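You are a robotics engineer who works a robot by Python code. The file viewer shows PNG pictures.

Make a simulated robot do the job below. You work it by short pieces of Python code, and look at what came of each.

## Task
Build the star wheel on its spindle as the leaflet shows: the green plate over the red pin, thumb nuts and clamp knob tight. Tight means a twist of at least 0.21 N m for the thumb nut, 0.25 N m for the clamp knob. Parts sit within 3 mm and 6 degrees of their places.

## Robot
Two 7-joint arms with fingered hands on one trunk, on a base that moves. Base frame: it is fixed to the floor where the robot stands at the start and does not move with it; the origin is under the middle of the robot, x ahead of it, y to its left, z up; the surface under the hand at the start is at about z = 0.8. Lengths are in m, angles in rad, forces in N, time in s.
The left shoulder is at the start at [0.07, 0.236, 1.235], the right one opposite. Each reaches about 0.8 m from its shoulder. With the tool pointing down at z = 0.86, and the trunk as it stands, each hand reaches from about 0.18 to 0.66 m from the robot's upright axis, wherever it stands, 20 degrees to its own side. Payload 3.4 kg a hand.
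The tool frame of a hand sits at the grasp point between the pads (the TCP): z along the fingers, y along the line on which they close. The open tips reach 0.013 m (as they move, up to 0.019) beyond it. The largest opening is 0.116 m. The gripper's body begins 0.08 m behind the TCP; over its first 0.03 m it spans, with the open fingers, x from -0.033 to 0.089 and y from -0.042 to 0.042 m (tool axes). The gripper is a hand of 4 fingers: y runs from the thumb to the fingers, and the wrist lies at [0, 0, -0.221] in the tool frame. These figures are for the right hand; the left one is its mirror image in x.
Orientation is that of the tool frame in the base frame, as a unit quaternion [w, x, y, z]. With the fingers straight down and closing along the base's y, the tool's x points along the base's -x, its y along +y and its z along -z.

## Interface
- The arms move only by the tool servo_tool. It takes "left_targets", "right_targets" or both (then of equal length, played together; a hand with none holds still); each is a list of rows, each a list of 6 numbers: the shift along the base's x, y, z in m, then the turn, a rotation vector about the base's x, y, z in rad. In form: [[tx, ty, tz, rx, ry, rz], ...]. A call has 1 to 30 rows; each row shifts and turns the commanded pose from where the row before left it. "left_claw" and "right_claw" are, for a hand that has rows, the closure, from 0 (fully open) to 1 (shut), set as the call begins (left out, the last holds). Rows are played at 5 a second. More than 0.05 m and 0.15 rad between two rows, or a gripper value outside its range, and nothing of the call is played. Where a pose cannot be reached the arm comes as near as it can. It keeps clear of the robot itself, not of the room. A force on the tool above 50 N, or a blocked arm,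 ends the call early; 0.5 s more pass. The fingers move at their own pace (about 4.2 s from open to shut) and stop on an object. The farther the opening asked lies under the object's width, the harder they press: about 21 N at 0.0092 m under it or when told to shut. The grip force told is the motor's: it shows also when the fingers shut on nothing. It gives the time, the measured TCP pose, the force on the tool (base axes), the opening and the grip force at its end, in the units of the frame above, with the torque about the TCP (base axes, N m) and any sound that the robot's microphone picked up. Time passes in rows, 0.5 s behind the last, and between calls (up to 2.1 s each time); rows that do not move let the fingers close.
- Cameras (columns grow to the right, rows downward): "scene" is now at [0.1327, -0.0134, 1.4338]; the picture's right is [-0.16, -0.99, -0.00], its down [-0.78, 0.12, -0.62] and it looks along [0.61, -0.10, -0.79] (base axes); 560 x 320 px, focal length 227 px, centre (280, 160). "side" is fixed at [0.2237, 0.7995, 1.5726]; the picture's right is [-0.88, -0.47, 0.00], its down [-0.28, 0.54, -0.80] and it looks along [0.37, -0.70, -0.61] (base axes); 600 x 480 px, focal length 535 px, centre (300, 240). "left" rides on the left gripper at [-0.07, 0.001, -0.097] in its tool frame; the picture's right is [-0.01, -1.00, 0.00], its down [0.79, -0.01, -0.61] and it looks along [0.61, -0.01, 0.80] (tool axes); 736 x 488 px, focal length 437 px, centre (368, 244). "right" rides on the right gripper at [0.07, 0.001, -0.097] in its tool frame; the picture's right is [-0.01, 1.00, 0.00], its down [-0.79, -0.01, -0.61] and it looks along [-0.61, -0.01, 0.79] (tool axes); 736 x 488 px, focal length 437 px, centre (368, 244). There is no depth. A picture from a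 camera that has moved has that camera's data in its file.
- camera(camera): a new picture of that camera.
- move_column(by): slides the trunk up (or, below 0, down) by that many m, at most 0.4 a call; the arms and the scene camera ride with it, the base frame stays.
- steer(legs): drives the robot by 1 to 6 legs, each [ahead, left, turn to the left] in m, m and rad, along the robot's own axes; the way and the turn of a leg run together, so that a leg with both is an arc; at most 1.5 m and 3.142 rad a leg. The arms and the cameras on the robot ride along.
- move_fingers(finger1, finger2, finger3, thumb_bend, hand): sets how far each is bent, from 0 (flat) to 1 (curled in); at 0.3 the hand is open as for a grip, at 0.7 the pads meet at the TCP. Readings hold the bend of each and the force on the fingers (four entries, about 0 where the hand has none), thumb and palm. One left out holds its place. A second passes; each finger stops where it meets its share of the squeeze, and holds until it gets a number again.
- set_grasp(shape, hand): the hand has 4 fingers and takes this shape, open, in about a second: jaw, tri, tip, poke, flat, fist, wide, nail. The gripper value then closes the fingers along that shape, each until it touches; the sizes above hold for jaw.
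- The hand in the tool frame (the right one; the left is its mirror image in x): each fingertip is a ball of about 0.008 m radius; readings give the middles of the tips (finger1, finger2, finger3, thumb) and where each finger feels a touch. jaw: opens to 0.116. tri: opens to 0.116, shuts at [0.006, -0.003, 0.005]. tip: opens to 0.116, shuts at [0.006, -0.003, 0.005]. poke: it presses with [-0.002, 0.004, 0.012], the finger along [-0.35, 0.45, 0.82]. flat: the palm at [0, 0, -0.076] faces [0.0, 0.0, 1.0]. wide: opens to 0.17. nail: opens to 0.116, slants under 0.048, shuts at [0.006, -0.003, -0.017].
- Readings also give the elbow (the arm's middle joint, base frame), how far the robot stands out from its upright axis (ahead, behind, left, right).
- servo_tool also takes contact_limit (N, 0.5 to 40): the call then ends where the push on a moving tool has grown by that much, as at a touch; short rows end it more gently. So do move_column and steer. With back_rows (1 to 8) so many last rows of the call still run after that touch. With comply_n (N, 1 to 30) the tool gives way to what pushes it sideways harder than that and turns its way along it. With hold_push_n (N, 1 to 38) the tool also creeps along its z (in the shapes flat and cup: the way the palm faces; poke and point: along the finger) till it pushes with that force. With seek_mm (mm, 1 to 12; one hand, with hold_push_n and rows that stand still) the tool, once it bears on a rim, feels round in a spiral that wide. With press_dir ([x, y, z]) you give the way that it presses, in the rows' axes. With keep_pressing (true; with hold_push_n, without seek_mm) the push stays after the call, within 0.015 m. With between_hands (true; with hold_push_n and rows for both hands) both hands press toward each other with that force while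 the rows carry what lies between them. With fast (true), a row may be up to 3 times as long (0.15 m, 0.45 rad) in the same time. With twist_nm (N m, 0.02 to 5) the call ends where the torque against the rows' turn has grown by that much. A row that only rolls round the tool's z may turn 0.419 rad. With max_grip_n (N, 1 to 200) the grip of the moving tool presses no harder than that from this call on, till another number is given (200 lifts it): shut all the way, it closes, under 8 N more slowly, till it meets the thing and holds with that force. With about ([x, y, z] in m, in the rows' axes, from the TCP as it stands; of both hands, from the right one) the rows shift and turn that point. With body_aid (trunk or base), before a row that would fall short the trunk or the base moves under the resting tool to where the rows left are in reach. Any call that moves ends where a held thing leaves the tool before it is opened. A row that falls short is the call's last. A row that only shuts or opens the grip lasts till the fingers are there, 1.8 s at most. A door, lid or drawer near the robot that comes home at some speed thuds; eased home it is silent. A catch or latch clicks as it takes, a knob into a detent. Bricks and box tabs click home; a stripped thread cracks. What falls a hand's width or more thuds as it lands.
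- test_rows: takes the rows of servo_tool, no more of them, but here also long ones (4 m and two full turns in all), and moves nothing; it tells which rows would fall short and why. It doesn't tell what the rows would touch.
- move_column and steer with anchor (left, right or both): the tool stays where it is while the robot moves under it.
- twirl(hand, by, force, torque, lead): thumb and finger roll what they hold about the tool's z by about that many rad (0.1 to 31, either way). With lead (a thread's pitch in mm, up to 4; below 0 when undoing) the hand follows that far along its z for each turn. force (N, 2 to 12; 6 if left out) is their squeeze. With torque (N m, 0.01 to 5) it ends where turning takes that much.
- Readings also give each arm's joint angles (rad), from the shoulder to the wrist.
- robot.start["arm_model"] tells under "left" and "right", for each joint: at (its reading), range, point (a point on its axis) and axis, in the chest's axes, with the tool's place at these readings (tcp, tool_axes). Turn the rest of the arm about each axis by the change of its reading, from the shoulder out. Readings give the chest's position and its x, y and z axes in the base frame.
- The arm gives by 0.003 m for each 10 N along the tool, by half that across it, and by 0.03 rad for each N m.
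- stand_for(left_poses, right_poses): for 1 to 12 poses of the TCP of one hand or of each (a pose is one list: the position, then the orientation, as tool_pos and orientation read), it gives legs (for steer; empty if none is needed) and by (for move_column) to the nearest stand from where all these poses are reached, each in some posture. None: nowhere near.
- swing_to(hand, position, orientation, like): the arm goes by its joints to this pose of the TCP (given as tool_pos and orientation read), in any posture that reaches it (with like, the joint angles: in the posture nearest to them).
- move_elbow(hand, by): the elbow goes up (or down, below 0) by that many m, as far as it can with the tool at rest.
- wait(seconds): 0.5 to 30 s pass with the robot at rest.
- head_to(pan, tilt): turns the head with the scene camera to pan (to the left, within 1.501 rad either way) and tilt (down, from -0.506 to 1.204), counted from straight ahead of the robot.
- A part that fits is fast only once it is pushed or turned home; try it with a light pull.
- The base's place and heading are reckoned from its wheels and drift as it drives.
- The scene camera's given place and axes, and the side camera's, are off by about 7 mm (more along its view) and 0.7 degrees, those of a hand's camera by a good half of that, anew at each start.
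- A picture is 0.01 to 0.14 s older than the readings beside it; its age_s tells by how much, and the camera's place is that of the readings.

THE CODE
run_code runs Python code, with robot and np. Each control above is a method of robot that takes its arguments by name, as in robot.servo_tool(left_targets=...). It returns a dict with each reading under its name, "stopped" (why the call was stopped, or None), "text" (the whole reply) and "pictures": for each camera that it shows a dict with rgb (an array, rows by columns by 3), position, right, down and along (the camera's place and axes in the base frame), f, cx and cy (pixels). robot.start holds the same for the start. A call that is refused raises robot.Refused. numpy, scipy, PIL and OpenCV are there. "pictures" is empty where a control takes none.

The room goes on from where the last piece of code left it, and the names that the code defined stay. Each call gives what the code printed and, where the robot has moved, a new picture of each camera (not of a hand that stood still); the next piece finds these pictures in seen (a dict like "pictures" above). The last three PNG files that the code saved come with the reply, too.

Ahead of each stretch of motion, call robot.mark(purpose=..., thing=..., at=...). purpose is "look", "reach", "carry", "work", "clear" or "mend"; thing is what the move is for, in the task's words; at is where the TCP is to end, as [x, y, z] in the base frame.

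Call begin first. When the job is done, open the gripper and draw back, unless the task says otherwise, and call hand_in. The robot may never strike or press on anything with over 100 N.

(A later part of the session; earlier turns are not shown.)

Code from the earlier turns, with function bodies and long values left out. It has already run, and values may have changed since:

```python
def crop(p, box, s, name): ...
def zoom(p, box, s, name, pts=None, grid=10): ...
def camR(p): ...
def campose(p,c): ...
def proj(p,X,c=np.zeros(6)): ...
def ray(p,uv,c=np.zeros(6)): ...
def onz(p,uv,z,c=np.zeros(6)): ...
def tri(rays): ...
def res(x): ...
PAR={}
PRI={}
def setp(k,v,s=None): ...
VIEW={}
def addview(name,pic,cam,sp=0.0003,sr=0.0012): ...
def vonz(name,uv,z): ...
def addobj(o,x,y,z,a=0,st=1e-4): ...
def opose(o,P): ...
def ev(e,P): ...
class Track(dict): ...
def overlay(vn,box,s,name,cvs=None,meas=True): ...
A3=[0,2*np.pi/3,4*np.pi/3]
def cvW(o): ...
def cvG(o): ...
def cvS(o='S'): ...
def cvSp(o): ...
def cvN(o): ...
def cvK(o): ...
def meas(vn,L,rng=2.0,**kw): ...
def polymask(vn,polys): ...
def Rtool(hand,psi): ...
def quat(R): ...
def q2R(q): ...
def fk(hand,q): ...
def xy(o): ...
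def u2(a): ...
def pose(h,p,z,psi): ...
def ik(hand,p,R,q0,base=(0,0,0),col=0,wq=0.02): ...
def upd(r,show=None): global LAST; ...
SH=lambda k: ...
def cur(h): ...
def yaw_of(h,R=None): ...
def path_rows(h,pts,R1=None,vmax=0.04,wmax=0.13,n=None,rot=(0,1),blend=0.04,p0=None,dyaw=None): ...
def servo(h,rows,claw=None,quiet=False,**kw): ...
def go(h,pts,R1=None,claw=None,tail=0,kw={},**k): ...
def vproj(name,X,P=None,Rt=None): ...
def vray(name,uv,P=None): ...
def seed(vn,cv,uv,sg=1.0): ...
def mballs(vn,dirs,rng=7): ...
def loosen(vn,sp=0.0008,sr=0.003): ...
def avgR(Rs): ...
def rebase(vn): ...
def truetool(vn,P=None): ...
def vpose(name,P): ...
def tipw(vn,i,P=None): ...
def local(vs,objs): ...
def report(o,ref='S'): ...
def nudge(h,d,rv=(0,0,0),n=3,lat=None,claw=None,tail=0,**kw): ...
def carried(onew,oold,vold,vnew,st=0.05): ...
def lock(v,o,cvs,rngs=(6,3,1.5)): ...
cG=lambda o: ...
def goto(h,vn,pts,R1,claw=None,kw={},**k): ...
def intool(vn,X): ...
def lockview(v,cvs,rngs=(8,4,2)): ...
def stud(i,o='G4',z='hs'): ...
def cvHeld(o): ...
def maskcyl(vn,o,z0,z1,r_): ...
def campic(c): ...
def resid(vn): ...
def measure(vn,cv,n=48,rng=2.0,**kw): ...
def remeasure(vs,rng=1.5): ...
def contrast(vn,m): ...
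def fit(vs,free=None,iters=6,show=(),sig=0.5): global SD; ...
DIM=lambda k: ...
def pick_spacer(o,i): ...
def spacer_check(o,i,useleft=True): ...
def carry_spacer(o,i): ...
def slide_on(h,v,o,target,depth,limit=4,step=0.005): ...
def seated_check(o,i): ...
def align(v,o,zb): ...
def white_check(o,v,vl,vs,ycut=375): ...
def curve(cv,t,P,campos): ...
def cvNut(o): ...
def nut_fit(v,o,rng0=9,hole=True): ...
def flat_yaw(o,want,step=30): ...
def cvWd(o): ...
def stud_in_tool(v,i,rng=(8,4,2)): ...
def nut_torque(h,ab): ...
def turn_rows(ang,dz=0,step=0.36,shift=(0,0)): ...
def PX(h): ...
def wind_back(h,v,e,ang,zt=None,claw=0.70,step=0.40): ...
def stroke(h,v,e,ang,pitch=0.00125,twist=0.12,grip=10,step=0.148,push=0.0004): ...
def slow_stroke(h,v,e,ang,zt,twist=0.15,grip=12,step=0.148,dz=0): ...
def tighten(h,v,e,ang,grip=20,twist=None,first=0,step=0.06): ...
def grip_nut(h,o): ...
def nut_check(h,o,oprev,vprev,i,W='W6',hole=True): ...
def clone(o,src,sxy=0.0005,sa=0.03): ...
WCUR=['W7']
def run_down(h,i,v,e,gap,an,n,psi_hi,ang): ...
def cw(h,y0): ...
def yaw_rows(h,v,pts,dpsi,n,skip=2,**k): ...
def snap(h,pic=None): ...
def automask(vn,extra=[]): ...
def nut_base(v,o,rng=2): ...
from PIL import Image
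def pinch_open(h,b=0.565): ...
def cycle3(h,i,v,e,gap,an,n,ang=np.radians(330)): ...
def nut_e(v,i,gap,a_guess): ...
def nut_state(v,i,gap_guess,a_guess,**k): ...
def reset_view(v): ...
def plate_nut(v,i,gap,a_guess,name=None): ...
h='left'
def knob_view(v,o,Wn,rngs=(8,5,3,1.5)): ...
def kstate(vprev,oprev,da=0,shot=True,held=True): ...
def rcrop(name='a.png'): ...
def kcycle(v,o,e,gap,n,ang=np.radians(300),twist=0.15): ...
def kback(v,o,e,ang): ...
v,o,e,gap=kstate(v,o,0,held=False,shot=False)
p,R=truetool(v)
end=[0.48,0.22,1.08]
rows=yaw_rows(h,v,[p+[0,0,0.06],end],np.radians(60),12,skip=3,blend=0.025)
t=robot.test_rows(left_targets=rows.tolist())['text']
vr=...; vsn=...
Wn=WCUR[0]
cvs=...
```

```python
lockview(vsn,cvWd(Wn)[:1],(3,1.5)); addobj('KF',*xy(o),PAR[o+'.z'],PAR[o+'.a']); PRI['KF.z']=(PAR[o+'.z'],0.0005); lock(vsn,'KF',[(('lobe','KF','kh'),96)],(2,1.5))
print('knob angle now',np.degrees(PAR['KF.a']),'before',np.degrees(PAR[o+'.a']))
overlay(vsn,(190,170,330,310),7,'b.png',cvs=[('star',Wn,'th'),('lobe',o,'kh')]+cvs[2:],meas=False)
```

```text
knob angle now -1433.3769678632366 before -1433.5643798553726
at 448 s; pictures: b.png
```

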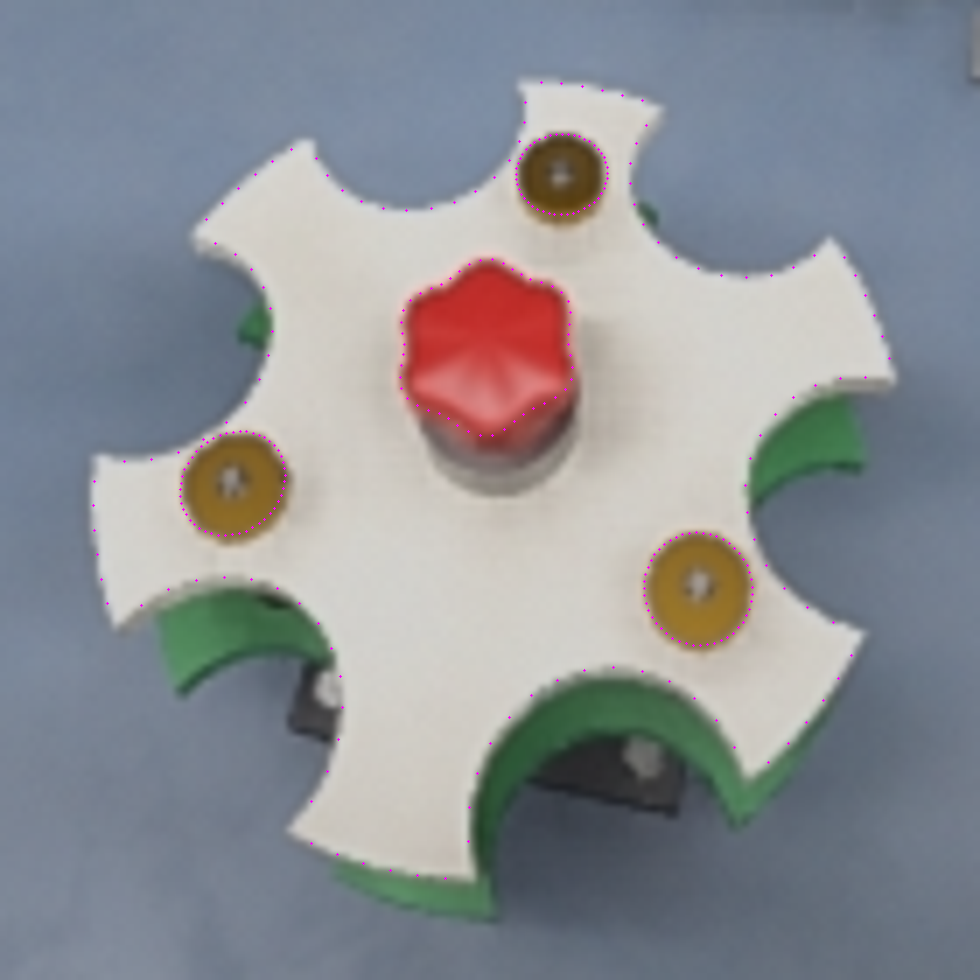

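Request:
hand_in()

```text
Handed in.
```

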